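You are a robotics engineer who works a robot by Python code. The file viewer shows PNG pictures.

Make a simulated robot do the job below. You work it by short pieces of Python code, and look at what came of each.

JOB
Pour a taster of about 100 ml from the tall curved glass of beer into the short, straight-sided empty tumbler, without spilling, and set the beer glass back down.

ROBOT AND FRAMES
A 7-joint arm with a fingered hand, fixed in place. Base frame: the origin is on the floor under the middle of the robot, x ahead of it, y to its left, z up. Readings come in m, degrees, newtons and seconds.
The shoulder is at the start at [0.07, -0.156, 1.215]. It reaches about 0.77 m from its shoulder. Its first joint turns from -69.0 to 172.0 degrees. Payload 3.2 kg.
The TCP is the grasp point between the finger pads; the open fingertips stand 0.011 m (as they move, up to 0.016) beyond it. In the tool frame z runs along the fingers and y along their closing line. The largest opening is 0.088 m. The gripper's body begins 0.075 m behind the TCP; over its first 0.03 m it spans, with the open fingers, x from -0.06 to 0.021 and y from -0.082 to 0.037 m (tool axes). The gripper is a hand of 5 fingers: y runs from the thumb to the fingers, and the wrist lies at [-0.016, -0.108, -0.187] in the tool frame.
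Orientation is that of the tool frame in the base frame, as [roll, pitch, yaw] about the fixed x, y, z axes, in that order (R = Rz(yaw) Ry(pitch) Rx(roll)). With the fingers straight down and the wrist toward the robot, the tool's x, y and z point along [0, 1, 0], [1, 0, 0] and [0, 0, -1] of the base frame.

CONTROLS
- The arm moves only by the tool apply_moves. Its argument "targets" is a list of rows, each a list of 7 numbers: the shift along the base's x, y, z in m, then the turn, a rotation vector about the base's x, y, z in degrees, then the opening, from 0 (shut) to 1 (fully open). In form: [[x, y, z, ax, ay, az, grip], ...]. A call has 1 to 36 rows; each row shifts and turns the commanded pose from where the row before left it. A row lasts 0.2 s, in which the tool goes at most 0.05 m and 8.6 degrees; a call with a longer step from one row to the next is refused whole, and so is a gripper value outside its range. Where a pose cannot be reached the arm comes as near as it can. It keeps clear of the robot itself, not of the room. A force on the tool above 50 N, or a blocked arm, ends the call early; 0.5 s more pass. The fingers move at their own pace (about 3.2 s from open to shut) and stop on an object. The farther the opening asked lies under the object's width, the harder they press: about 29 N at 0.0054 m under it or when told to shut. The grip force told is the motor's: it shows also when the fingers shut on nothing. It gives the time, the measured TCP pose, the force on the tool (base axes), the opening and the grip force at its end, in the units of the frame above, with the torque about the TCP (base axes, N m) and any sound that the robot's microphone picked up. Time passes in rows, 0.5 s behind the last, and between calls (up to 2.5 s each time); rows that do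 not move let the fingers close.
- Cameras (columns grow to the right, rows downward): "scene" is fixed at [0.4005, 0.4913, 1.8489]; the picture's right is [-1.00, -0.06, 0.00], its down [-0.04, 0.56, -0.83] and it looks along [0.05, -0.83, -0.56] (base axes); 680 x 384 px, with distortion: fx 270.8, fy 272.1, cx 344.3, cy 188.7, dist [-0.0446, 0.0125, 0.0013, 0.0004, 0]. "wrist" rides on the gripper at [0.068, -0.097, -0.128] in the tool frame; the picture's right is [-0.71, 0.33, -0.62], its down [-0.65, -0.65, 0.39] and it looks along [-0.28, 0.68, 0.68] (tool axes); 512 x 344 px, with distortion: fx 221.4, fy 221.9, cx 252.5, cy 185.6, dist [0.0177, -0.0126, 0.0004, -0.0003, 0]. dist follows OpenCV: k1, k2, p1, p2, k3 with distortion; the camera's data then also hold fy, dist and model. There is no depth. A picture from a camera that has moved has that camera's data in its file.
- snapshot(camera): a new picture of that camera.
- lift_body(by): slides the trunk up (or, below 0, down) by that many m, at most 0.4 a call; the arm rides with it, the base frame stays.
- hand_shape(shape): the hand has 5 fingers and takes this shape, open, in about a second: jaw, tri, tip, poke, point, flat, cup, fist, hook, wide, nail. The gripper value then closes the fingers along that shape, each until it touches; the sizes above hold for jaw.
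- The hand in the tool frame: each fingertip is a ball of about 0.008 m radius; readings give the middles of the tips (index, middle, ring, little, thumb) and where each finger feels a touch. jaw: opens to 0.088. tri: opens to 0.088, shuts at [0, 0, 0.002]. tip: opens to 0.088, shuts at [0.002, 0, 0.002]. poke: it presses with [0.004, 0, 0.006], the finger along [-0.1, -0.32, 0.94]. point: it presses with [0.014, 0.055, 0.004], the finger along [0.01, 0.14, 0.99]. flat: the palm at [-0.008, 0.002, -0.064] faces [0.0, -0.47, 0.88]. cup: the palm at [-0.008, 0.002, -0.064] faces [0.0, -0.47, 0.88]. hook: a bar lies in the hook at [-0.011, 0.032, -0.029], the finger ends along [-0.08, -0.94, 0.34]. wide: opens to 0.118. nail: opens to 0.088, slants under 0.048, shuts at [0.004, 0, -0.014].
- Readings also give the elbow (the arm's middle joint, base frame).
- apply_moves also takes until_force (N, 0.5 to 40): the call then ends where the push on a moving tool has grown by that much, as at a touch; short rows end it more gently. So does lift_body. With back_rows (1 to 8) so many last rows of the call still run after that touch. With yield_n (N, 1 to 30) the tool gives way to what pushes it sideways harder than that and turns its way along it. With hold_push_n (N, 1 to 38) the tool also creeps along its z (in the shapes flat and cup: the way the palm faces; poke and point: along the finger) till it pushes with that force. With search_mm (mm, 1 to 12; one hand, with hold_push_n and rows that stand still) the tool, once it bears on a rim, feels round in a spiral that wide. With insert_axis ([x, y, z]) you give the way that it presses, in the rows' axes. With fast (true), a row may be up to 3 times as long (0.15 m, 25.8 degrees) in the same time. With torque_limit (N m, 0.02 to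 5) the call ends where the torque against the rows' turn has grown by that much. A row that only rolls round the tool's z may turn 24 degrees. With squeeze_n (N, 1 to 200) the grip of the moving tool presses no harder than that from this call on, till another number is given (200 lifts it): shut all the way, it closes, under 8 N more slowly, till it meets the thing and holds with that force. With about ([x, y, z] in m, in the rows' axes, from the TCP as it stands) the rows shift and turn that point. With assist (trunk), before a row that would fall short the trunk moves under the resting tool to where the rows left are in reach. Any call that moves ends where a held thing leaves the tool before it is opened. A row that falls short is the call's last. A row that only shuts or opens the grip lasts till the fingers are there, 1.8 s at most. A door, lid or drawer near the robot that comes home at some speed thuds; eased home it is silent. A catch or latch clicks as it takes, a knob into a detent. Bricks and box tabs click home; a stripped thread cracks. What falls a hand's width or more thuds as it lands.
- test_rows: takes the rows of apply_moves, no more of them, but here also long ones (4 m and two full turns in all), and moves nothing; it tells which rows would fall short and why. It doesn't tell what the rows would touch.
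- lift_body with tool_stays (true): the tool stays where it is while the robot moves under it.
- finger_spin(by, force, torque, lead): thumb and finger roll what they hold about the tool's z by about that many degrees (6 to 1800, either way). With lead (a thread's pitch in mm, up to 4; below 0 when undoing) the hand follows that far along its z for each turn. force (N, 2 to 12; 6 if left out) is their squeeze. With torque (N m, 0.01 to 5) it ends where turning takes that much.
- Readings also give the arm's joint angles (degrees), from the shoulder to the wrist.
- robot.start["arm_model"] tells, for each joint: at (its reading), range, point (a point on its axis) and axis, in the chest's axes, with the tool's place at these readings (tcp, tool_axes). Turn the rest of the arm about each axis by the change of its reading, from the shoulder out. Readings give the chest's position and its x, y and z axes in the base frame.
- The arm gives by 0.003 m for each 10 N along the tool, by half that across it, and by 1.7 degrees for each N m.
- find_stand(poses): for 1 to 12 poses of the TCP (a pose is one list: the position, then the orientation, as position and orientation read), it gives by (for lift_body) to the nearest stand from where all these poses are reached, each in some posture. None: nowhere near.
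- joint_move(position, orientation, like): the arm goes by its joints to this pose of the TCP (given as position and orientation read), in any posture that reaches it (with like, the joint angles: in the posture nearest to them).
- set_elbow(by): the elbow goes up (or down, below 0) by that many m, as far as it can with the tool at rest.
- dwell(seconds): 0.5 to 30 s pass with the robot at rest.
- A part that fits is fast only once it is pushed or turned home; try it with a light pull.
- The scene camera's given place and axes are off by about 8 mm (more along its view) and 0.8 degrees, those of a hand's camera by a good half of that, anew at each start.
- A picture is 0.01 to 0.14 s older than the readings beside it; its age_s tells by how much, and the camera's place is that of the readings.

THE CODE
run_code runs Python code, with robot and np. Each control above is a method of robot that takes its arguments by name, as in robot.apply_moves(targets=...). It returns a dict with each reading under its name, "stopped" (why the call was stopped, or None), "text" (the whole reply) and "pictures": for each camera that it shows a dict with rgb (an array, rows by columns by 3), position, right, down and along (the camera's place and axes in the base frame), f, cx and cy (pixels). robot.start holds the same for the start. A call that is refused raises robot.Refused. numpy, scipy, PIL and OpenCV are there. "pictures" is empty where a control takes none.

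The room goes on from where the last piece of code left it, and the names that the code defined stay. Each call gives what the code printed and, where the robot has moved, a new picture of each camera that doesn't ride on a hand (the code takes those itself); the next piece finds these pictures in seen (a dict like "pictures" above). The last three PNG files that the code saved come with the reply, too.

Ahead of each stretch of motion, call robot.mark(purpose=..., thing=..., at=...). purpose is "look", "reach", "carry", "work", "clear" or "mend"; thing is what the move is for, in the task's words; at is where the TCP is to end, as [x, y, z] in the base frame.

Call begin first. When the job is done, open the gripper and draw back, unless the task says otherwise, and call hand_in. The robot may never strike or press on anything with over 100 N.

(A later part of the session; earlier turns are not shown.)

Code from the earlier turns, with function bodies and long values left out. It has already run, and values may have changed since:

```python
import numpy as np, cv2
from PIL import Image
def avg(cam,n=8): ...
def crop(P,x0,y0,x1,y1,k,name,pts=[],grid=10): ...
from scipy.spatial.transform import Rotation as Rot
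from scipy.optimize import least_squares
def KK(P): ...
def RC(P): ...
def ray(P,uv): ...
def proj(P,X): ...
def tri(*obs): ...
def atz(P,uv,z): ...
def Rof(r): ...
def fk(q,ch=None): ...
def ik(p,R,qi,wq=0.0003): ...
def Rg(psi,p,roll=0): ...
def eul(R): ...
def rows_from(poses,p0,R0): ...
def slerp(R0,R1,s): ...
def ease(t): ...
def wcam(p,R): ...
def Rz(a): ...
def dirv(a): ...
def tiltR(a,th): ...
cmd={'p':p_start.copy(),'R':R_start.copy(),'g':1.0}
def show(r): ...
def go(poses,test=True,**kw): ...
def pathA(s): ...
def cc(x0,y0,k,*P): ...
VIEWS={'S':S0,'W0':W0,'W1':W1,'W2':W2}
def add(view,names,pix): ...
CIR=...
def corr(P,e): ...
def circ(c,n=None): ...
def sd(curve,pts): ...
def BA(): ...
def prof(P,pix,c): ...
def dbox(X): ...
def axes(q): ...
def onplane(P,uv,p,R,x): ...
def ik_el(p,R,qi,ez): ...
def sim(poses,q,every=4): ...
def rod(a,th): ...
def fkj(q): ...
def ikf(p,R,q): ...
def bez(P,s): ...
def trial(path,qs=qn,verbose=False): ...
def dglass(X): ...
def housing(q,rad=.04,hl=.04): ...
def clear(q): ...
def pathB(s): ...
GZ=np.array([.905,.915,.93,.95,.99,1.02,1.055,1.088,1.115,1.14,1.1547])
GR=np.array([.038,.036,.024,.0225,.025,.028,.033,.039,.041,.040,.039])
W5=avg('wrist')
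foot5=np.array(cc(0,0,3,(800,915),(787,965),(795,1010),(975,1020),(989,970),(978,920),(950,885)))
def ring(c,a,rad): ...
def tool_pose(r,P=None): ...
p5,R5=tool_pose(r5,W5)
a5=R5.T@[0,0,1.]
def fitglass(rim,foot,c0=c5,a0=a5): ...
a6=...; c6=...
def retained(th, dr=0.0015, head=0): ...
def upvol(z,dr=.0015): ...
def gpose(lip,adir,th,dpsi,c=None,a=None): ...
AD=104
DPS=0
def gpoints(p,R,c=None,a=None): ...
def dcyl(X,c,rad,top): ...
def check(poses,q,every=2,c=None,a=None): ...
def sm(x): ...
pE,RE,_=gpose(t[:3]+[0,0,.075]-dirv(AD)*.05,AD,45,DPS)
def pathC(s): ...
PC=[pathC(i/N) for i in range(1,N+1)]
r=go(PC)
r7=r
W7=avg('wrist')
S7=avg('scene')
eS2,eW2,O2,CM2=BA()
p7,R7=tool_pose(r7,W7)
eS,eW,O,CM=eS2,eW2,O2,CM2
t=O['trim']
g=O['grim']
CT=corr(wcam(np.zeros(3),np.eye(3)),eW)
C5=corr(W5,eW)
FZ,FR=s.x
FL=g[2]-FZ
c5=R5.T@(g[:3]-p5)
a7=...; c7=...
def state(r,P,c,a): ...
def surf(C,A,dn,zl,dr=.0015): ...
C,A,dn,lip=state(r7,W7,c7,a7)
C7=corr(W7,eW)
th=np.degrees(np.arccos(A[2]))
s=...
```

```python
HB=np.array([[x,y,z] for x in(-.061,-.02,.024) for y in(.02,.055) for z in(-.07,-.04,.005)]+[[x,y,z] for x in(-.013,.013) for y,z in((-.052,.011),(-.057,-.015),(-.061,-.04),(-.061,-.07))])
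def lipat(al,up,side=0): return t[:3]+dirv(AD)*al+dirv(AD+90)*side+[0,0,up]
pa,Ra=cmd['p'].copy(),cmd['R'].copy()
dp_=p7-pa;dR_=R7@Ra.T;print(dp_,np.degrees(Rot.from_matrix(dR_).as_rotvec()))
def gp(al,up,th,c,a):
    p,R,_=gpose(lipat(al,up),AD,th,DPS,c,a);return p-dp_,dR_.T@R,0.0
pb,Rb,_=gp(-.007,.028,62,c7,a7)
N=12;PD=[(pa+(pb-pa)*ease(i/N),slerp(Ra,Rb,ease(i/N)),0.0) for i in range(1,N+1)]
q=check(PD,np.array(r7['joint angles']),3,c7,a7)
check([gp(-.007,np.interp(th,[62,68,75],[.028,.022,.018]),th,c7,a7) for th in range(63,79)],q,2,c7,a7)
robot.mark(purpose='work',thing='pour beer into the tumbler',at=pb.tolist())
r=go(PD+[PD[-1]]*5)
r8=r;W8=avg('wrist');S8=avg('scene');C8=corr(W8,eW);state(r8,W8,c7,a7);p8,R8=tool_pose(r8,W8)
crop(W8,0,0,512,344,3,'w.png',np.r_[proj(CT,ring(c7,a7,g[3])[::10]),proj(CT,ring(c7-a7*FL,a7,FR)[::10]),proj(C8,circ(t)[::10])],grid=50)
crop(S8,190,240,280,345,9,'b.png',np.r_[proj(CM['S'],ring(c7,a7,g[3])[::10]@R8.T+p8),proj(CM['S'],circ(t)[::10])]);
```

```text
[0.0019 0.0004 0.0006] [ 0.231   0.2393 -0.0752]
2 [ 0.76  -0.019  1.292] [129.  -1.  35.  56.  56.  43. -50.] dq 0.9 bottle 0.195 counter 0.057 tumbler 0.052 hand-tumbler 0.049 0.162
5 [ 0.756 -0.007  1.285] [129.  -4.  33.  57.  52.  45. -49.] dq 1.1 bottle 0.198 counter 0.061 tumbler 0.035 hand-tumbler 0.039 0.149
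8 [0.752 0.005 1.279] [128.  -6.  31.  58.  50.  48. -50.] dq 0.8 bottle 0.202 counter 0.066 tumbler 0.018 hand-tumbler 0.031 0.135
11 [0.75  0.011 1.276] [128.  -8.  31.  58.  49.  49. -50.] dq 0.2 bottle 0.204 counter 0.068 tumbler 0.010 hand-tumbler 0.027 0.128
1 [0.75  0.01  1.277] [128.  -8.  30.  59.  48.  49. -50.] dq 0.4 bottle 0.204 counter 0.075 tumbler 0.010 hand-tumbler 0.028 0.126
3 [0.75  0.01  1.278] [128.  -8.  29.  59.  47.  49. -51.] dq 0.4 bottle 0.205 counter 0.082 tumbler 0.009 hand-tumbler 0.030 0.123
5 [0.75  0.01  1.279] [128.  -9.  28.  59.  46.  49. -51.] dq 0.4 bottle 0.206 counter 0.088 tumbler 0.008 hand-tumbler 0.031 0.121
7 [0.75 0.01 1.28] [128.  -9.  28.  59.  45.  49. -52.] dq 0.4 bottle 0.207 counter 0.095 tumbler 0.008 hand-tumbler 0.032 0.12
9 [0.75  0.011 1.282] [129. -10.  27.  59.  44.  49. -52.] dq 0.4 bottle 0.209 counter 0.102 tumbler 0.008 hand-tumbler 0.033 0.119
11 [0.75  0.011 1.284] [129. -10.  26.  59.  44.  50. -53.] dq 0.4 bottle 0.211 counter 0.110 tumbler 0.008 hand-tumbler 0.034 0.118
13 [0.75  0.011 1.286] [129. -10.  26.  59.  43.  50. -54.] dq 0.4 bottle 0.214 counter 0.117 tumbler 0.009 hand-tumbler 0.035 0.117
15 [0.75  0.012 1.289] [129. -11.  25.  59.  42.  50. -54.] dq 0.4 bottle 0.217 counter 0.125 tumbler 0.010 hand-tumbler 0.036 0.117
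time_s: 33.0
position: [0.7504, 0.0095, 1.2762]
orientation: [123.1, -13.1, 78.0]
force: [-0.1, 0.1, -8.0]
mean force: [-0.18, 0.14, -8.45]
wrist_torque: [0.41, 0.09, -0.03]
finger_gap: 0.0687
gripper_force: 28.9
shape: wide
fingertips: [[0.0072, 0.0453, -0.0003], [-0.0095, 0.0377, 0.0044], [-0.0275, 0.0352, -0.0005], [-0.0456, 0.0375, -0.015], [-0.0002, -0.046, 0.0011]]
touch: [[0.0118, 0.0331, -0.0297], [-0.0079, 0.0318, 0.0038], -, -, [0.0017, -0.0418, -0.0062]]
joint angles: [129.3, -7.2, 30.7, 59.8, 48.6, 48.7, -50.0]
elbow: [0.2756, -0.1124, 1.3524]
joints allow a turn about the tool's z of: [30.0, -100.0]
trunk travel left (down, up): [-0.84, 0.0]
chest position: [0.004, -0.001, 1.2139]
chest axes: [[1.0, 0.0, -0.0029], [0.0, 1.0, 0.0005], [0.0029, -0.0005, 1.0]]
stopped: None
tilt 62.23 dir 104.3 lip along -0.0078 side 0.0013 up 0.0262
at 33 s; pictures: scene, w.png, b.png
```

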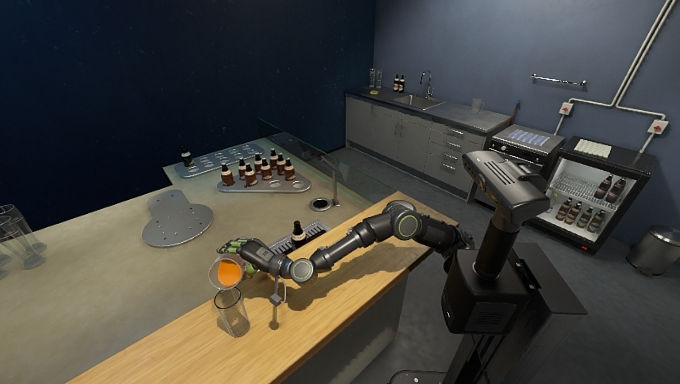

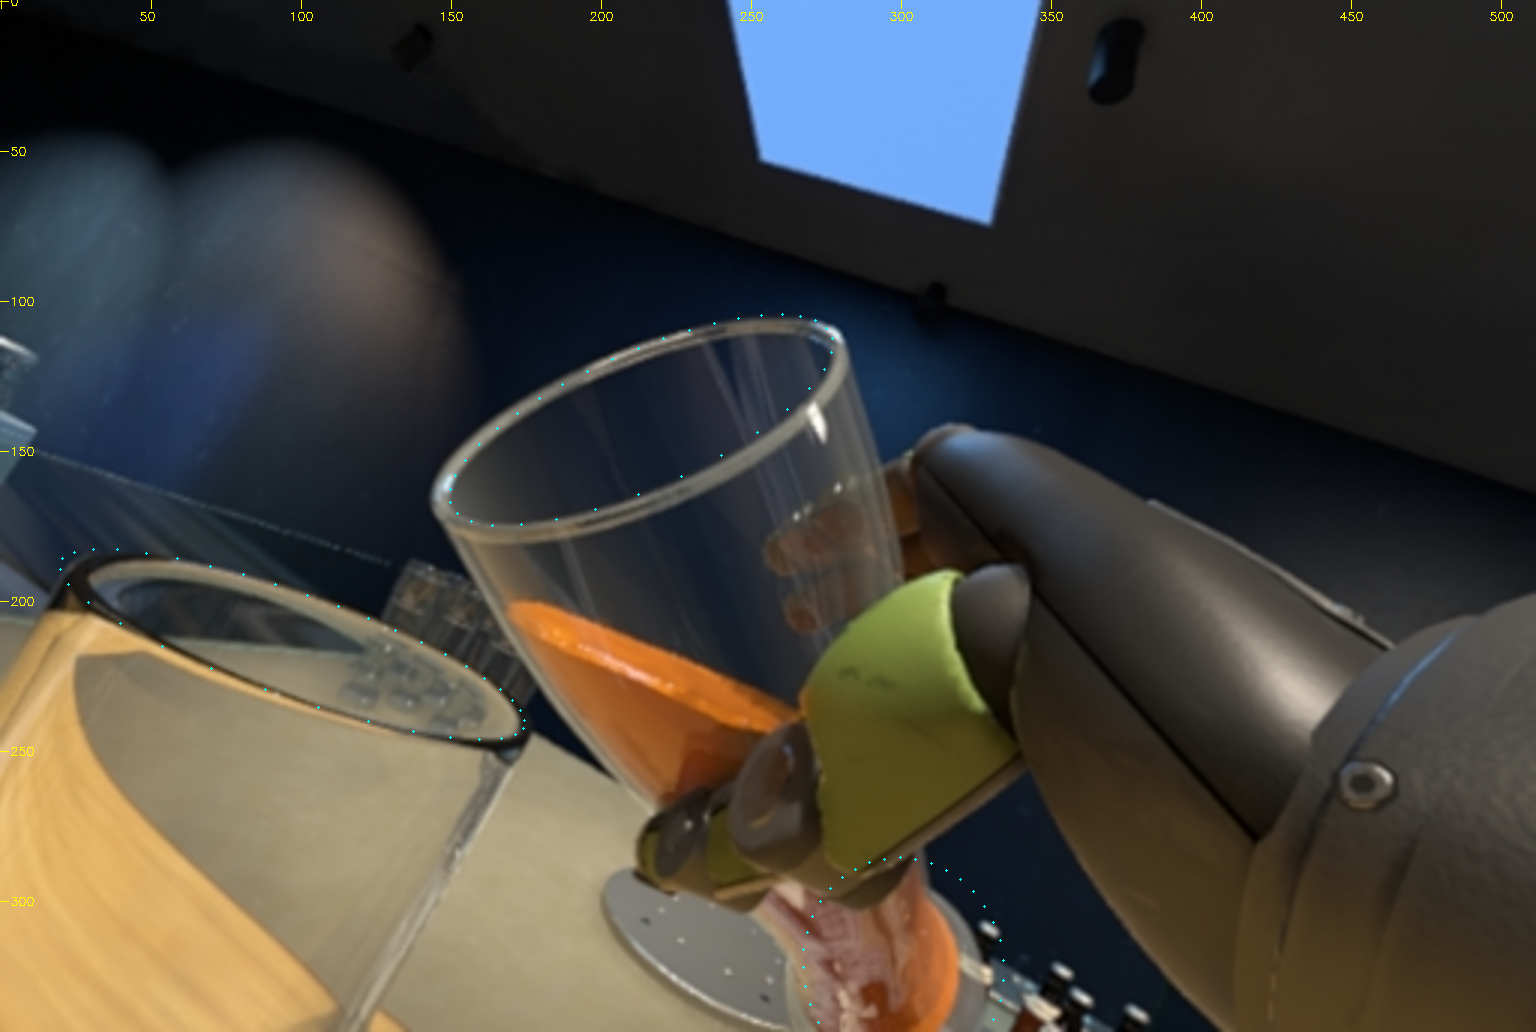

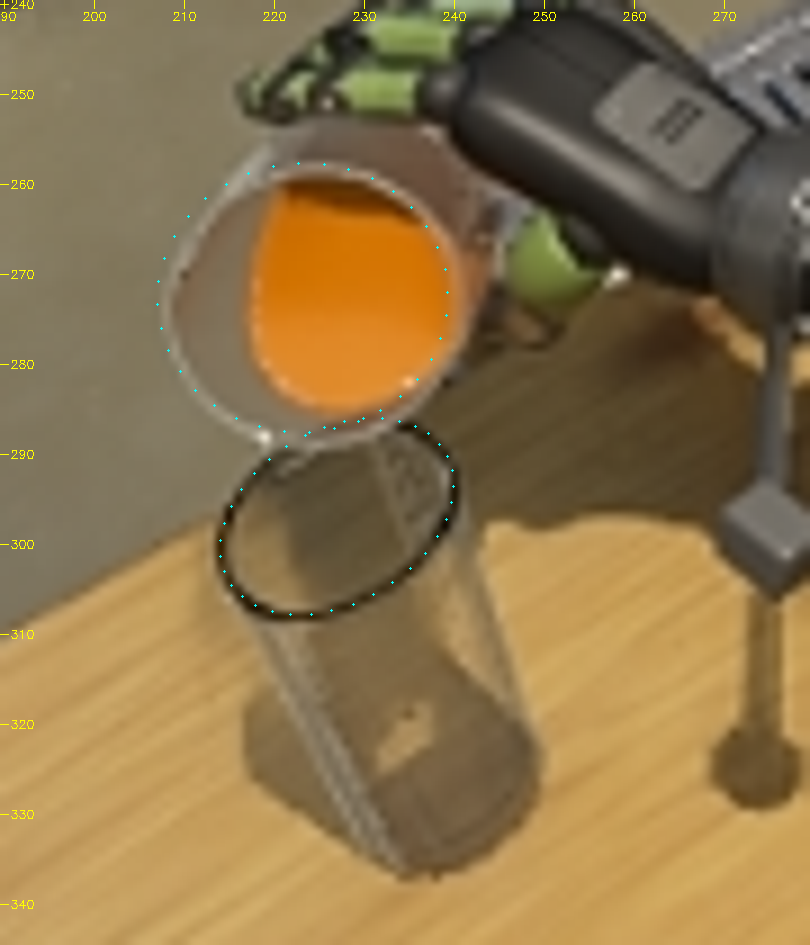

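```python
W8b=avg('wrist');print(np.abs(W8b['rgb'].astype(float)-W8['rgb']).mean(),W8b['position']-W8['position'])
c8,a8=fitglass(cc(0,0,3,(440,500),(462,458),(530,403),(630,352),(730,325),(800,323),(838,350),(810,403),(720,470),(620,514),(520,535),(462,527)),cc(0,0,3,(785,975),(792,1015),(972,1020),(984,975),(972,925),(940,886)),c7,a7)
C,A,dn,lip=state(r8,W8,c8,a8);th=np.degrees(np.arccos(A[2]))
for cam,px in ((C8,cc(0,0,3,(506,610),(530,602),(600,622),(700,663),(770,695))),(CM['S'],cc(190,240,9,(262,230),(251,310),(275,380),(335,409),(385,398)))):
    s=least_squares(lambda x:sd(proj(cam,surf(C,A,dn,lip[2]-x[0])),np.array(px)),[.01],diff_step=.02)
    print('below lip',s.x,s.fun.round(1),'vol',retained(th,head=-s.x[0]))
print('gap to tumbler',dcyl(gpoints(p8,R8,c8,a8),t,.033,t[2]))
print('torque in tool',R8.T@np.array(r8['wrist_torque']),'force',R8.T@[0,0,-8.3])
crop(W8b,100,90,360,344,5,'w.png',np.r_[proj(CT,ring(c8,a8,g[3])[::10]),proj(CT,ring(c8-a8*FL,a8,FR)[::10]),proj(C8,circ(t)[::10])],grid=20);
```

```text
0.3798071099806202 [0. 0. 0.]
rms 0.46 rim [ 0.0657  0.0008 -0.0434] axis [ 0.8613  0.0177 -0.5079] turned 1.97 grip pt [-0.0015 -0.0006 -0.0037]
tilt 61.26 dir 106.3 lip along -0.0063 side 0.0040 up 0.0248
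below lip [0.0084] [-2.9  0.9 -1.1 -1.7 -1.7] vol 350.92997691229857
below lip [0.0094] [-0.3  0.   0.2  0.1 -0.2] vol 343.7786654075834
gap to tumbler 0.007333188381916105
torque in tool [0.1619 0.1518 0.3575] force [-1.8868 -6.7649  4.4234]
at 33 s; pictures: w.png
```

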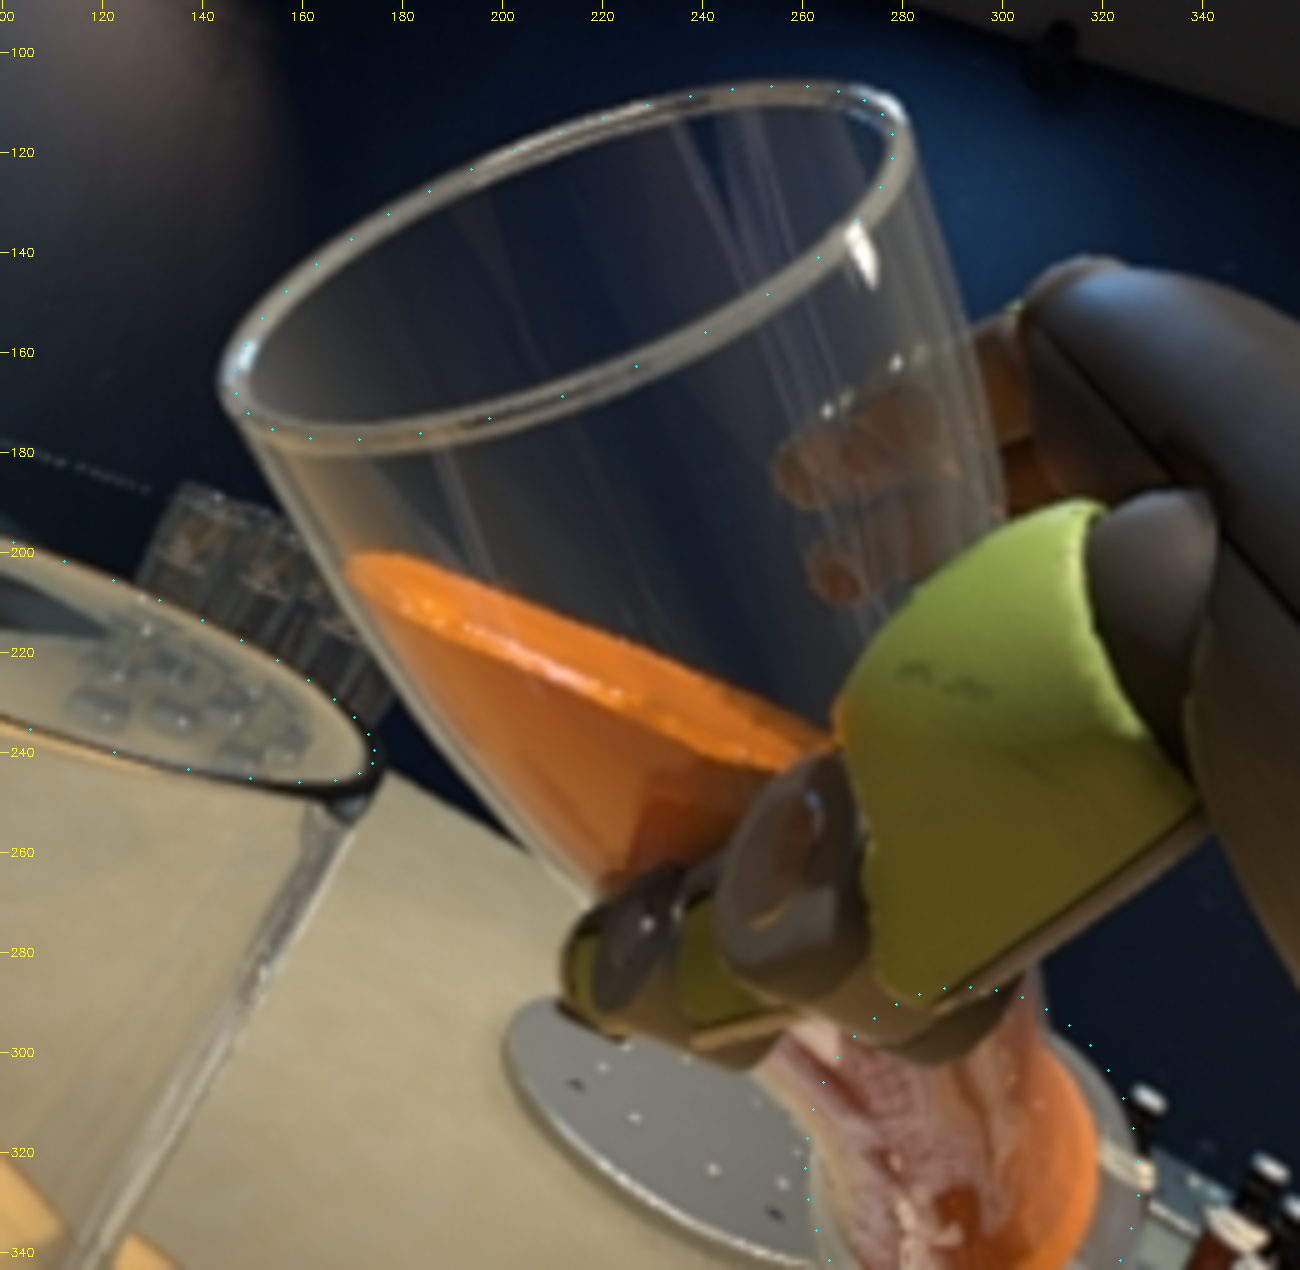

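```python
r=robot.dwell(seconds=2);show(r);r9=r
W9=avg('wrist');S9=avg('scene');print(np.abs(W9['rgb'].astype(float)-W8['rgb']).mean())
crop(W9,100,90,360,344,5,'w.png',np.r_[proj(CT,ring(c8,a8,g[3])[::10]),proj(CT,ring(c8-a8*FL,a8,FR)[::10])],grid=20);
```

```text
time_s: 35.0
position: [0.7504, 0.0095, 1.2761]
orientation: [123.1, -13.1, 78.0]
force: [0.4, -0.4, -8.6]
mean force: [0.2, -0.2, -8.23]
wrist_torque: [0.44, 0.05, 0.02]
finger_gap: 0.0687
gripper_force: 29.0
shape: wide
fingertips: [[0.0072, 0.0453, -0.0003], [-0.0095, 0.0377, 0.0044], [-0.0275, 0.0352, -0.0005], [-0.0456, 0.0375, -0.015], [-0.0002, -0.046, 0.0011]]
touch: [[0.0123, 0.0325, -0.0301], [-0.0085, 0.0308, 0.0043], -, -, [0.0007, -0.0418, -0.0064]]
joint angles: [129.3, -7.2, 30.7, 59.8, 48.6, 48.7, -50.0]
elbow: [0.2756, -0.1124, 1.3524]
trunk travel left (down, up): [-0.84, 0.0]
chest position: [0.004, -0.001, 1.2139]
chest axes: [[1.0, 0.0, -0.0029], [0.0, 1.0, 0.0005], [0.0029, -0.0005, 1.0]]
stopped: None
1.745838253997093
at 35 s; pictures: scene, w.png
```

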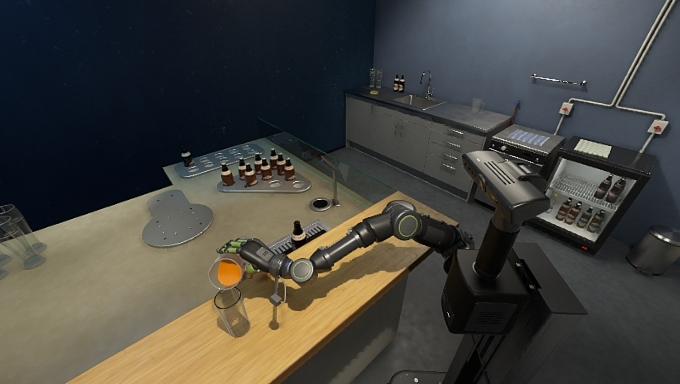

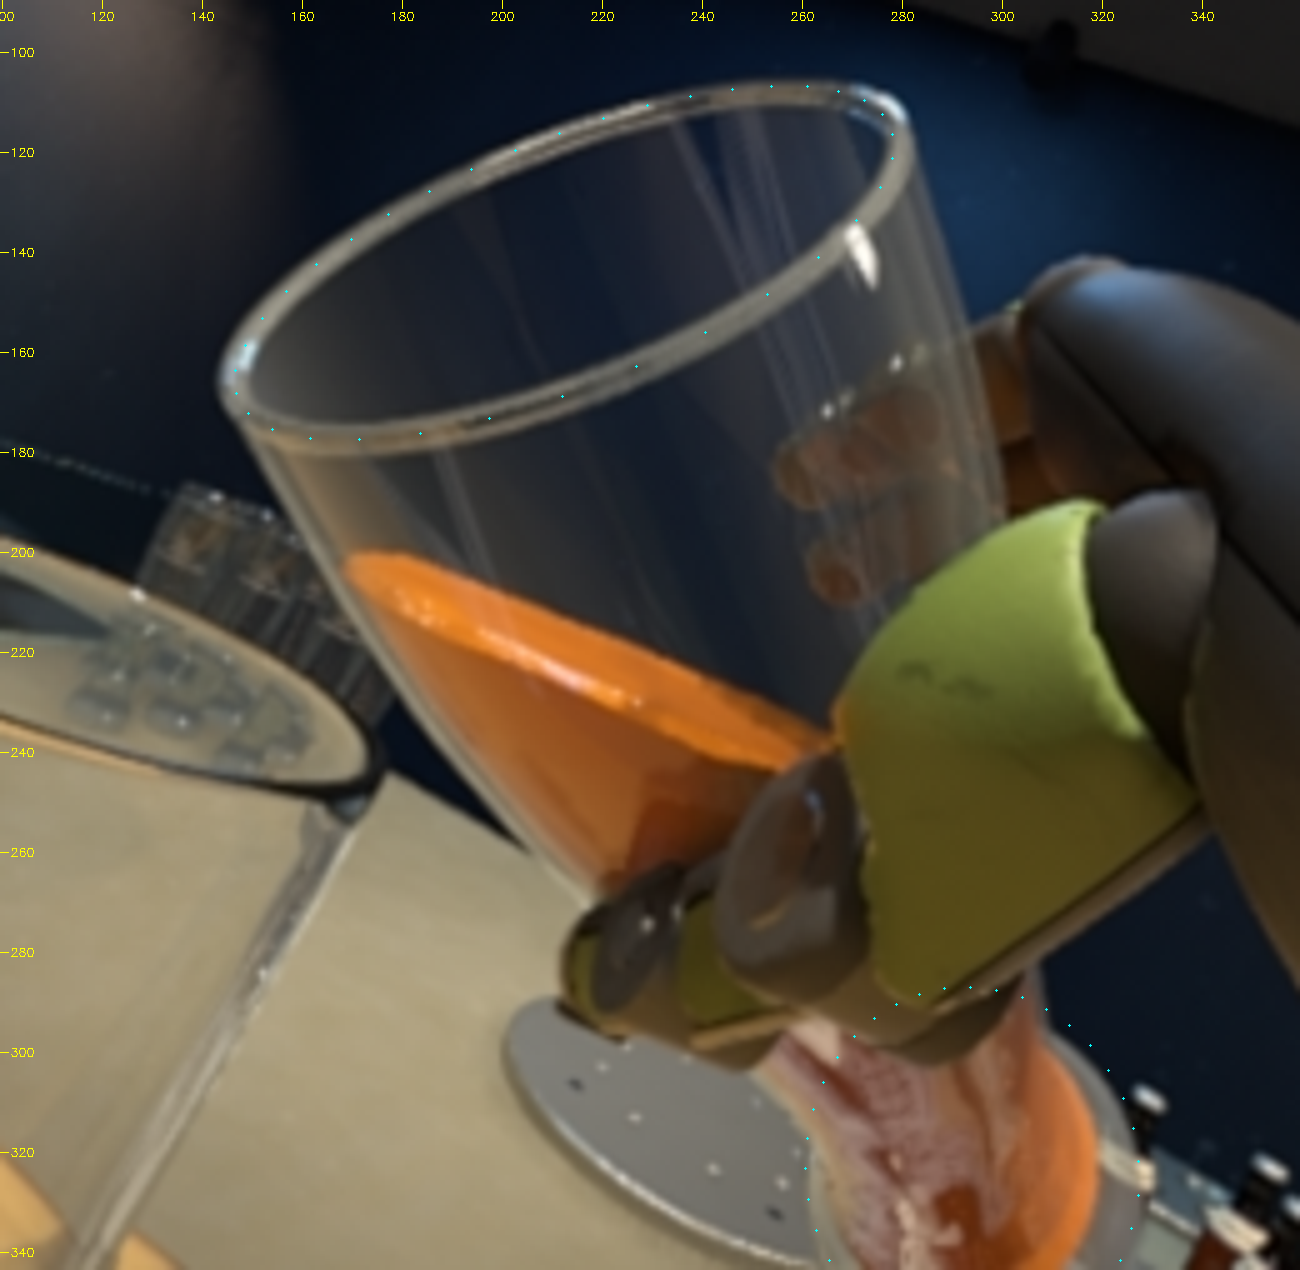

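```python
dp_=p8-cmd['p'];dR_=R8@cmd['R'].T;print(dp_,np.degrees(Rot.from_matrix(dR_).as_rotvec()))
AD=105.5
def gq(th,side=0.001):
    p,R,_=gpose(lipat(-.006,np.interp(th,[61,68,75],[.026,.023,.020]),side),AD,th,DPS,c8,a8);return p-dp_,dR_.T@R,0.0
pz,Rz_,_=gq(61.26);print('start mismatch',pz-cmd['p'],np.degrees(Rot.from_matrix(Rz_@cmd['R'].T).as_rotvec()))
pa,Ra=cmd['p'].copy(),cmd['R'].copy()
def blend(th,k):
    p,R,_=gq(th);return p+(pa-pz)*(1-k),slerp(Ra@Rz_.T,np.eye(3),k)@R,0.0
ths=[61.7,62.8,64.3,65.8,67.2,68.5,69.7,70.8,71.8,72.7,73.4,74.0,74.3]
PP=[blend(th,min(1,(i+1)/4)) for i,th in enumerate(ths)]
back=[gq(x) for x in (73,70.5,68,67)]
print(robot.test_rows(targets=rows_from(PP+back,cmd['p'],cmd['R']))['text'])
robot.mark(purpose='work',thing='pour beer into the tumbler',at=PP[-1][0].tolist())
FRM=[]
def grab(r): FRM.append((r['time_s'],robot.snapshot(camera='wrist')['pictures']['wrist'],robot.snapshot(camera='scene')['pictures']['scene']))
r=go(PP,test=False);t0=r['time_s'];grab(r)
while r['stopped'] is None and r['time_s']<t0+1.6:
    r=robot.dwell(seconds=0.5);print(r['time_s'],r['mean force']);grab(r)
r=go(back,test=False);grab(r);r10=r
W10=avg('wrist');S10=avg('scene')
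Image.fromarray(np.concatenate([crop(f[1],0,120,230,344,2,None,grid=50) for f in FRM],1)).save('a.png')
Image.fromarray(np.concatenate([crop(f[2],200,250,265,345,5,None,grid=20) for f in FRM],1)).save('b.png')
crop(S10,195,270,275,350,12,'c.png');print([f[0] for f in FRM])
```

```text
[ 0.0013 -0.0006 -0.0009] [0.0058 0.1808 0.2614]
start mismatch [0.0019 0.0007 0.0012] [ 0.1372 -0.491  -1.0564]
every row is in reach
fingertips at the last pose, as now bent (base frame): [[0.775, 0.006, 1.325], [0.771, -0.009, 1.312], [0.763, -0.025, 1.31], [0.747, -0.04, 1.317], [0.733, 0.02, 1.244]]
time_s: 37.8
position: [0.7521, 0.0102, 1.2917]
orientation: [116.6, -2.1, 77.5]
force: [0.3, 0.6, -8.8]
wrist_torque: [0.49, 0.11, -0.01]
finger_gap: 0.0688
gripper_force: 29.1
shape: wide
fingertips: [[0.0066, 0.0449, -0.0006], [-0.0086, 0.0375, 0.0036], [-0.0282, 0.0341, 0.0006], [-0.0456, 0.0375, -0.015], [-0.0002, -0.046, 0.0011]]
touch: [[0.0123, 0.0332, -0.0297], [-0.0085, 0.0303, 0.0035], [-0.0252, 0.0284, 0.0008], -, [0.001, -0.0422, -0.0071]]
joint angles: [129.1, -10.7, 26.5, 58.0, 44.4, 50.6, -54.1]
elbow: [0.2749, -0.0974, 1.3482]
joints allow a turn about the tool's z of: [30.0, -100.0]
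trunk travel left (down, up): [-0.84, 0.0]
chest position: [0.0039, -0.001, 1.2139]
chest axes: [[1.0, 0.0, -0.0028], [0.0, 1.0, 0.0005], [0.0028, -0.0005, 1.0]]
stopped: None
38.6 [0.21, 0.22, -7.83]
39.3 [0.24, -0.34, -7.49]
40.1 [-0.02, 0.2, -8.0]
time_s: 41.4
position: [0.7528, 0.0112, 1.2836]
orientation: [119.7, -8.3, 77.4]
force: [-0.1, 0.7, -6.8]
wrist_torque: [0.44, 0.08, 0.04]
finger_gap: 0.0687
gripper_force: 29.7
shape: wide
fingertips: [[0.0066, 0.0449, -0.0006], [-0.0086, 0.0375, 0.0036], [-0.0286, 0.0353, 0.0009], [-0.0456, 0.0375, -0.015], [-0.0002, -0.046, 0.0011]]
touch: [[0.0118, 0.0331, -0.0298], [-0.009, 0.0318, 0.0038], [-0.0262, 0.028, 0.0003], -, [0.0008, -0.0418, -0.0062]]
joint angles: [128.5, -9.4, 28.7, 57.7, 47.1, 50.2, -52.1]
elbow: [0.2759, -0.1018, 1.3484]
joints allow a turn about the tool's z of: [30.0, -100.0]
trunk travel left (down, up): [-0.84, 0.0]
chest position: [0.0039, -0.0011, 1.2139]
chest axes: [[1.0, 0.0, -0.0028], [0.0, 1.0, 0.0006], [0.0028, -0.0006, 1.0]]
stopped: None
[37.8, 38.6, 39.3, 40.1, 41.4]
at 43 s; pictures: scene, b.png, c.png
```

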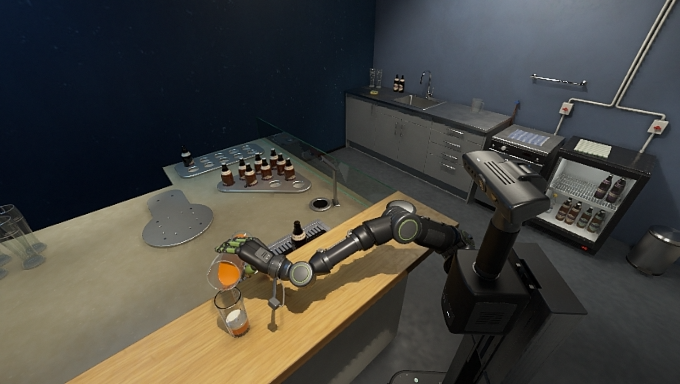

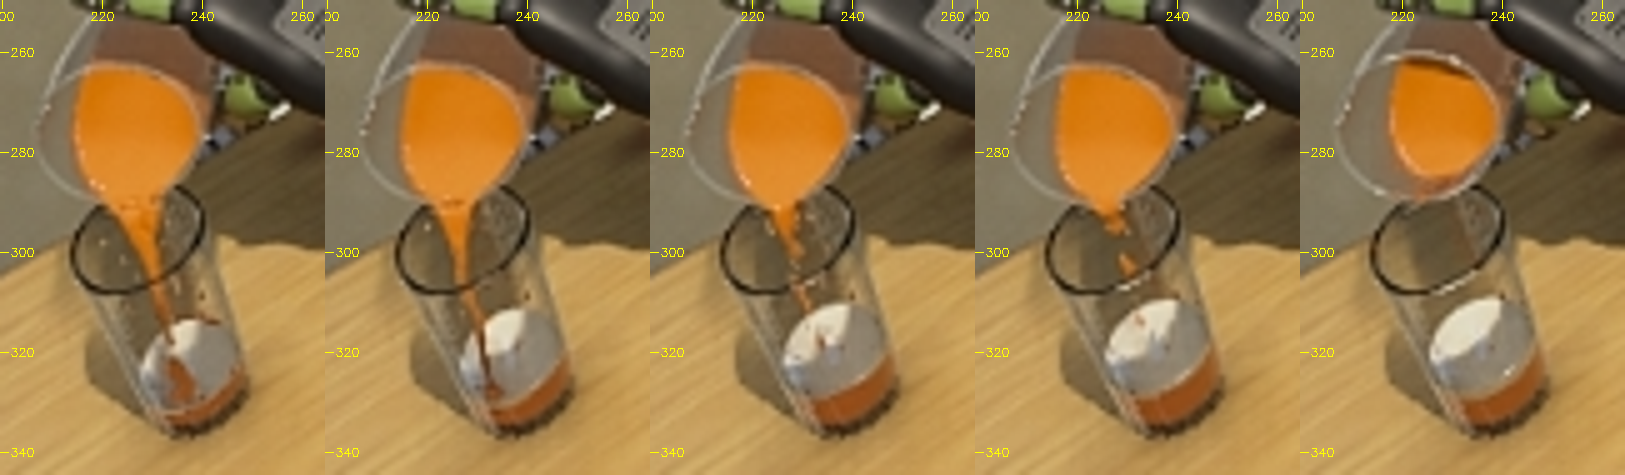

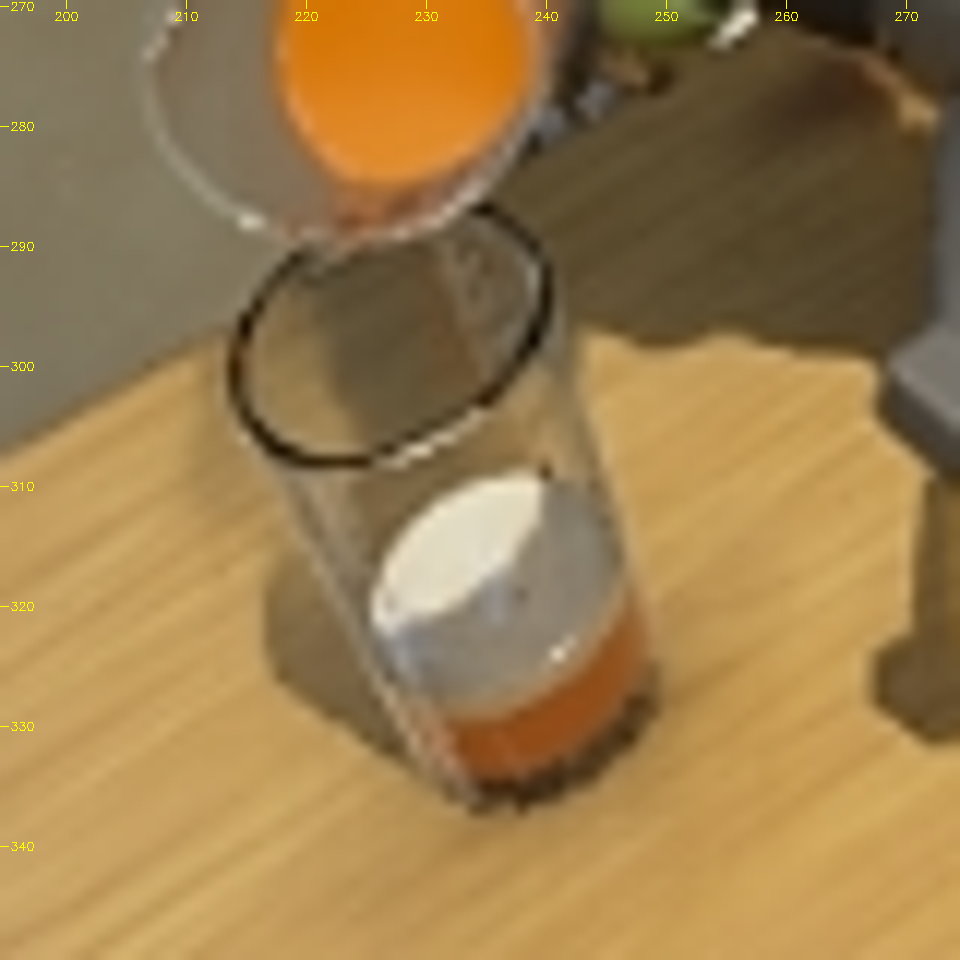

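```python
def tum_level(px,rad):
    s=least_squares(lambda x:sd(proj(CM['S'],circ([t[0],t[1],x[0],rad(x[0])])),np.array(px)),[1.15],x_scale=.001);return s.x[0].round(4),s.fun.round(1)
print(prof(CM['W1'],cc(50,105,10,(128,270),(175,480),(225,700),(278,880),(623,270),(627,500),(630,700),(628,840)),t).tolist())
rout=lambda z:np.interp(z,[1.113,1.2547],[.029,.0326]);rin=lambda z:rout(z)-.002
def near_level(px,rad):
    out=[]
    for p in px:
        zs=np.linspace(1.22,1.09,1301);d=np.array([np.linalg.norm(atz(CM['S'],p,z)[:2]-t[:2])-rad(z) for z in zs]);out.append(zs[np.argmax(d<0)])
    return np.round(out,4)
print('base',near_level(cc(195,270,12,(520,810),(580,790),(630,745)),rout))
print('floor',near_level(cc(195,270,12,(510,776),(570,756),(615,720)),rin))
print('beer top',near_level(cc(195,270,12,(490,714),(550,692),(600,650)),rin))
fo=np.array(cc(195,270,12,(372,612),(385,565),(430,510),(480,480),(530,472),(585,490)))
s=least_squares(lambda x:sd(proj(CM['S'],circ([t[0],t[1],x[0],x[1]])),fo),[1.16,.028],x_scale=.001);print('foam top',s.x,s.fun.round(1))
C10=corr(W10,eW);C,A,dn,lip=state(r10,W10,c8,a8);state(None,FRM[3][1],c8,a8);th=np.degrees(np.arccos(A[2]))
px=cc(195,270,12,(277,50),(295,130),(340,175),(390,185),(450,165),(510,110),(530,50))
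s=least_squares(lambda x:sd(proj(CM['S'],surf(C,A,dn,lip[2]-x[0])),np.array(px)),[.01],diff_step=.02)
print('below lip',s.x,s.fun.round(1),'vol',retained(th,head=-s.x[0]))
r=robot.dwell(seconds=3);print(r['mean force'])
W11=avg('wrist');S11=avg('scene')
crop(W11,0,90,360,344,4,'w.png',np.r_[proj(CT,ring(c8,a8,g[3])[::10]),proj(CT,ring(c8-a8*FL,a8,FR)[::10]),proj(C10,surf(C,A,dn,lip[2]-s.x[0])[::20])],grid=20);crop(S11,215,300,260,345,22,'c.png',grid=5);
```

```text
[[1.2435, 0.0321], [1.2034, 0.0317], [1.1544, 0.0311], [1.1072, 0.0287], [1.2464, 0.0319], [1.1976, 0.0308], [1.1483, 0.0297], [1.1092, 0.0281]]
base [1.1129 1.1127 1.1139]
floor [1.1245 1.1241 1.1235]
beer top [1.1513 1.1507 1.1498]
foam top [1.1599 0.0265] [ 0.1  0.  -0.   0.1 -0.  -0.2]
tilt 67.07 dir 105.3 lip along -0.0050 side 0.0005 up 0.0225
tilt 73.96 dir 105.3 lip along -0.0064 side 0.0007 up 0.0211
below lip [0.0089] [-0.2  0.1  0.1 -0.1 -0.3 -0.3  0.8] vol 279.1315172711642
[0.0, -0.09, -7.66]
at 51 s; pictures: scene, w.png, c.png
```

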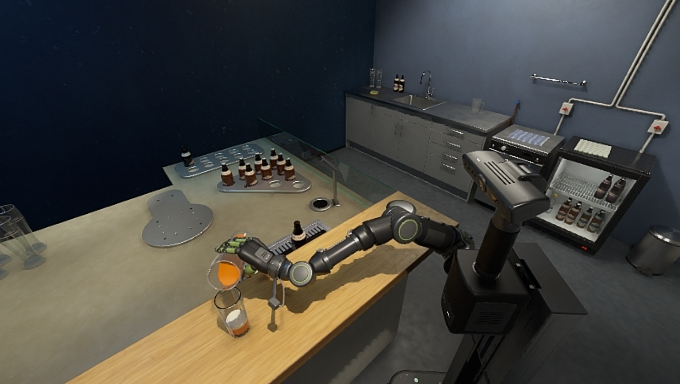

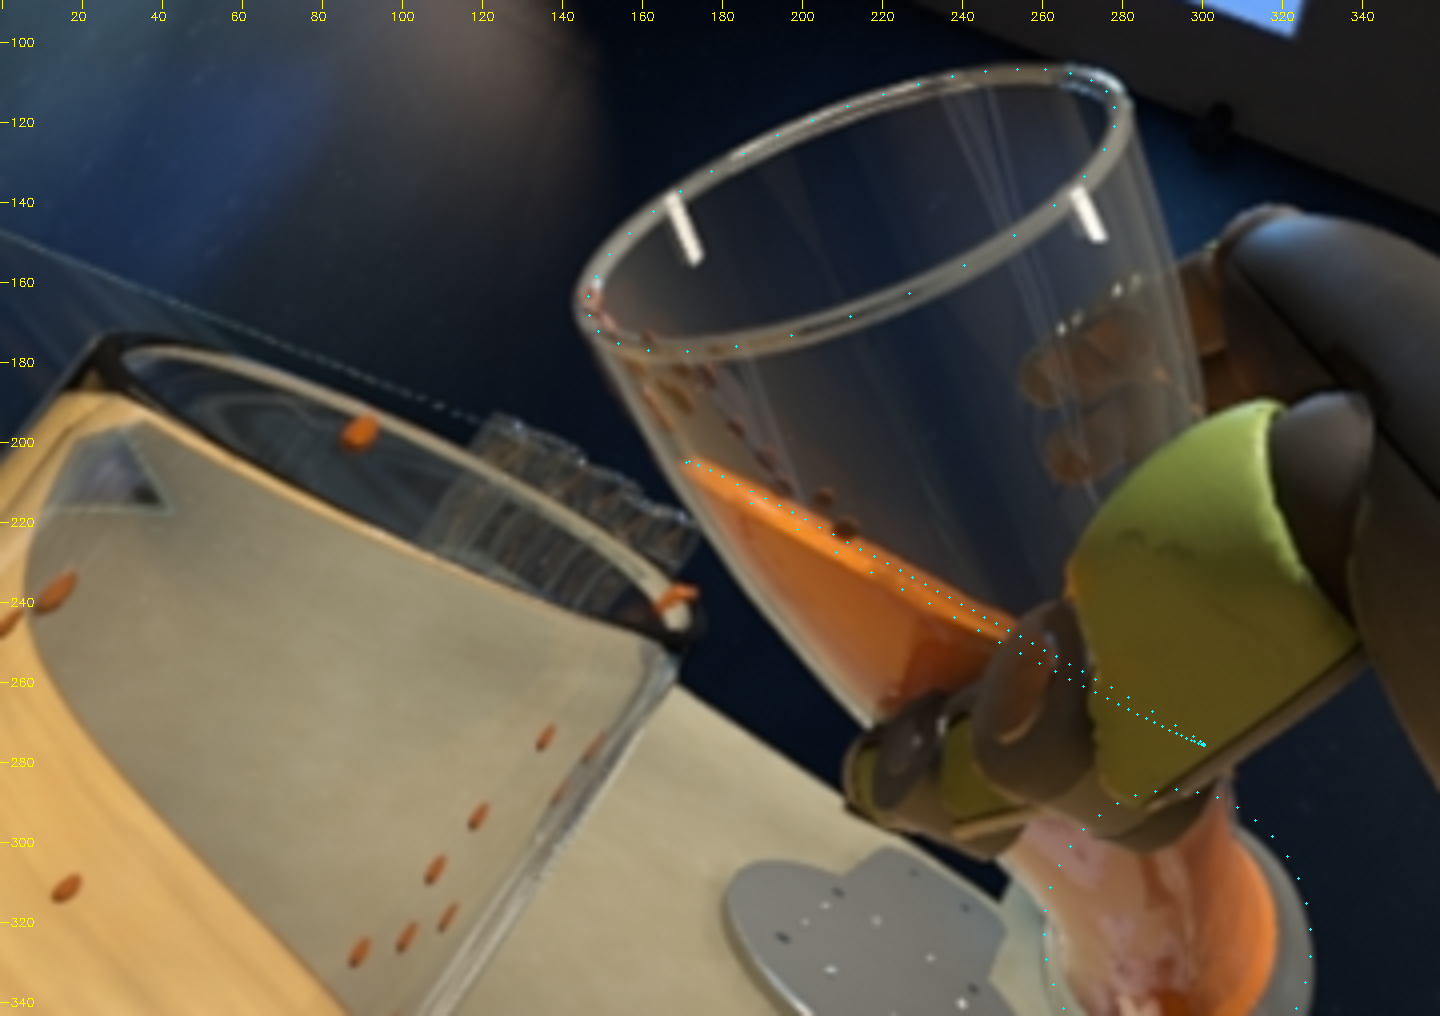

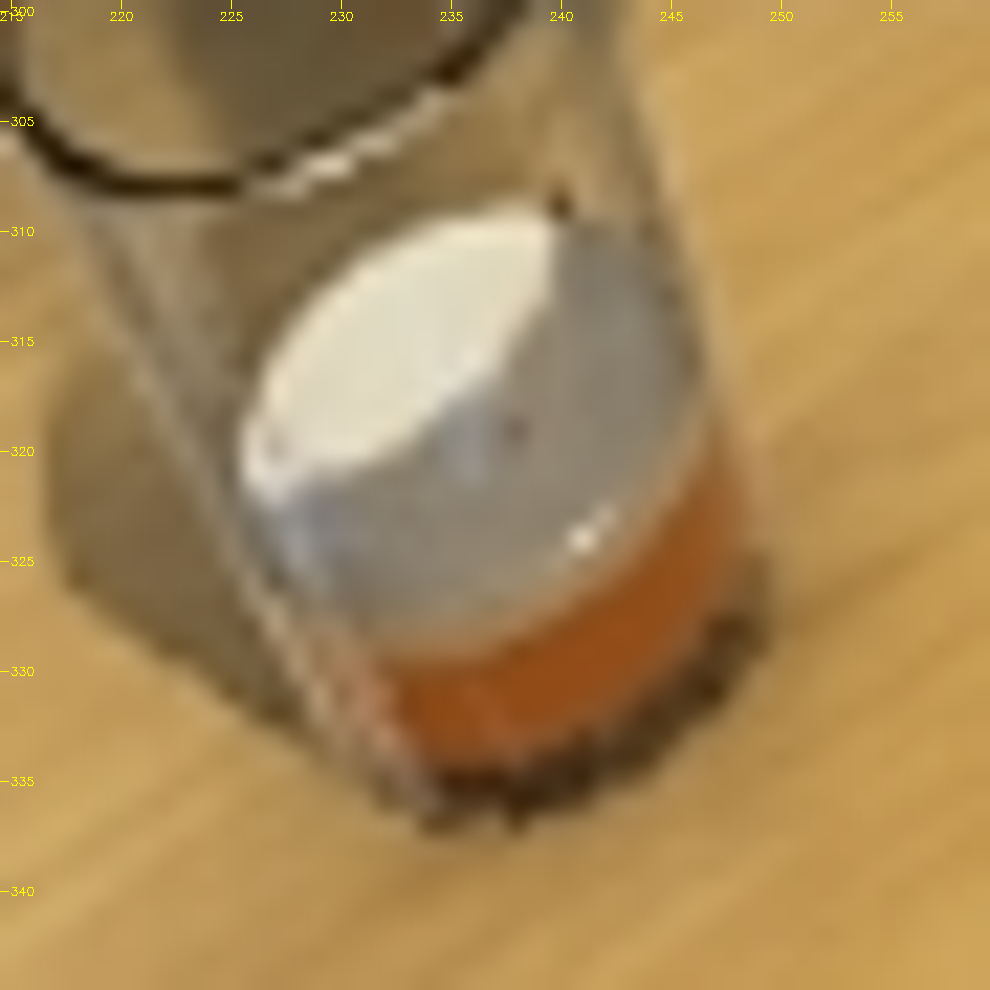

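View /workdir/runs/start0/a.png

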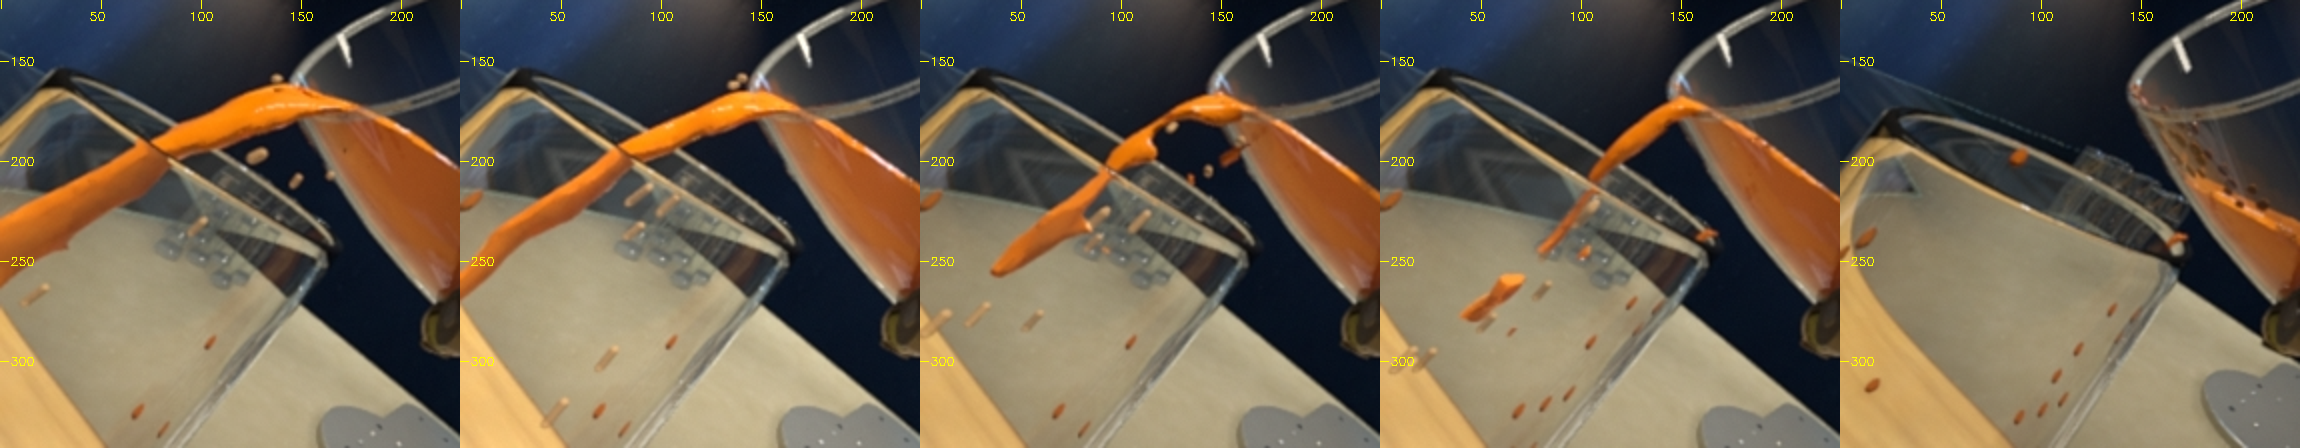

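```python
def gq(th,al=.001):
    p,R,_=gpose(lipat(al,np.interp(th,[62,67,72,76],[.031,.026,.022,.019]),.001),AD,th,DPS,c8,a8);return p-dp_,dR_.T@R,0.0
PP=[gq(th,al) for th,al in ((67.6,-.005),(69,-.003),(70.8,-.001),(72.6,.0005),(74.1,.001),(75.2,.001),(75.9,.001),(76.15,.001))]
back=[gq(x) for x in (74.8,72.3,69.8,68.5)]
check(PP+back,np.array(r10['joint angles']),1,c8,a8)
robot.mark(purpose='work',thing='pour beer into the tumbler',at=PP[-1][0].tolist())
FRM1=FRM;FRM=[]
r=go(PP);t0=r['time_s'];grab(r)
while r['stopped'] is None and r['time_s']<t0+1.3:
    r=robot.dwell(seconds=0.5);print(r['time_s'],r['mean force']);grab(r)
r=go(back,test=False);grab(r);r12=r
W12=avg('wrist');S12=avg('scene')
A_=np.concatenate([crop(f[1],0,120,200,344,2,None,grid=50) for f in FRM],1);B_=np.concatenate([crop(f[2],195,250,275,345,5,None,grid=20) for f in FRM],1)
Image.fromarray(np.r_[A_,B_]).save('a.png')
crop(S12,195,270,275,350,12,'c.png');print([f[0] for f in FRM])
```

```text
0 [0.751 0.012 1.286] [128. -10.  29.  56.  47.  50. -53.] dq 1.3 bottle 0.212 counter 0.090 tumbler 0.011 hand-tumbler 0.028 0.126
1 [0.751 0.014 1.287] [128. -10.  28.  56.  47.  50. -53.] dq 0.5 bottle 0.214 counter 0.094 tumbler 0.010 hand-tumbler 0.027 0.125
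2 [0.75  0.016 1.288] [128. -11.  28.  56.  46.  50. -54.] dq 0.6 bottle 0.217 counter 0.100 tumbler 0.009 hand-tumbler 0.026 0.123
3 [0.75  0.018 1.29 ] [128. -11.  27.  56.  46.  51. -54.] dq 0.6 bottle 0.219 counter 0.105 tumbler 0.009 hand-tumbler 0.026 0.121
4 [0.75  0.019 1.291] [128. -12.  27.  56.  45.  51. -55.] dq 0.6 bottle 0.221 counter 0.110 tumbler 0.009 hand-tumbler 0.026 0.12
5 [0.75  0.019 1.292] [128. -12.  26.  56.  44.  51. -55.] dq 0.5 bottle 0.222 counter 0.114 tumbler 0.009 hand-tumbler 0.026 0.119
6 [0.749 0.02  1.292] [128. -12.  26.  56.  44.  51. -55.] dq 0.3 bottle 0.223 counter 0.116 tumbler 0.009 hand-tumbler 0.027 0.118
7 [0.749 0.02  1.292] [128. -12.  26.  56.  44.  51. -55.] dq 0.1 bottle 0.224 counter 0.117 tumbler 0.009 hand-tumbler 0.027 0.118
8 [0.75  0.019 1.291] [128. -12.  26.  56.  45.  51. -55.] dq 0.6 bottle 0.222 counter 0.113 tumbler 0.009 hand-tumbler 0.026 0.119
9 [0.75  0.019 1.289] [128. -11.  27.  56.  46.  51. -54.] dq 1.1 bottle 0.219 counter 0.104 tumbler 0.009 hand-tumbler 0.025 0.122
10 [0.75  0.018 1.288] [128. -11.  28.  56.  47.  50. -54.] dq 1.1 bottle 0.217 counter 0.095 tumbler 0.009 hand-tumbler 0.024 0.124
11 [0.75  0.018 1.287] [128. -11.  29.  56.  47.  50. -54.] dq 0.6 bottle 0.217 counter 0.091 tumbler 0.009 hand-tumbler 0.023 0.125
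time_s: 52.7
position: [0.7501, 0.02, 1.2926]
orientation: [115.8, -0.2, 77.7]
force: [0.0, 0.7, -7.1]
wrist_torque: [0.44, 0.11, 0.03]
finger_gap: 0.0687
gripper_force: 29.1
shape: wide
fingertips: [[0.0066, 0.0449, -0.0006], [-0.0086, 0.0375, 0.0036], [-0.028, 0.0338, 0.0016], [-0.0456, 0.0375, -0.015], [-0.0002, -0.046, 0.0011]]
touch: [[0.0122, 0.0326, -0.0295], [-0.0085, 0.0325, 0.0039], [-0.0258, 0.0279, 0.0009], -, [0.0013, -0.0419, -0.0059]]
joint angles: [129.0, -11.9, 26.1, 57.7, 44.2, 51.2, -55.1]
elbow: [0.2738, -0.092, 1.346]
joints allow a turn about the tool's z of: [30.0, -100.0]
trunk travel left (down, up): [-0.84, 0.0]
chest position: [0.0038, -0.0009, 1.2139]
chest axes: [[1.0, 0.0, -0.0027], [0.0, 1.0, 0.0004], [0.0027, -0.0004, 1.0]]
stopped: None
53.4 [-0.05, 0.06, -7.45]
54.2 [0.08, 0.7, -7.57]
time_s: 56.0
position: [0.7505, 0.016, 1.2884]
orientation: [119.3, -7.0, 77.4]
force: [-0.3, 0.1, -7.1]
wrist_torque: [0.44, 0.09, 0.01]
finger_gap: 0.0687
gripper_force: 29.1
shape: wide
fingertips: [[0.0066, 0.0449, -0.0006], [-0.0086, 0.0375, 0.0036], [-0.0272, 0.036, 0.0011], [-0.0456, 0.0375, -0.015], [-0.0002, -0.046, 0.0011]]
touch: [[0.0118, 0.0335, -0.0297], [-0.0095, 0.0317, 0.0046], -, -, [0.0005, -0.0421, -0.0065]]
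joint angles: [128.8, -10.3, 28.8, 57.4, 47.6, 50.5, -53.6]
elbow: [0.2739, -0.0969, 1.3455]
joints allow a turn about the tool's z of: [30.0, -100.0]
trunk travel left (down, up): [-0.84, 0.0]
chest position: [0.0038, -0.001, 1.2139]
chest axes: [[1.0, 0.0, -0.0027], [0.0, 1.0, 0.0005], [0.0027, -0.0005, 1.0]]
stopped: None
[52.7, 53.4, 54.2, 56.0]
at 58 s; pictures: scene, a.png, c.png
```

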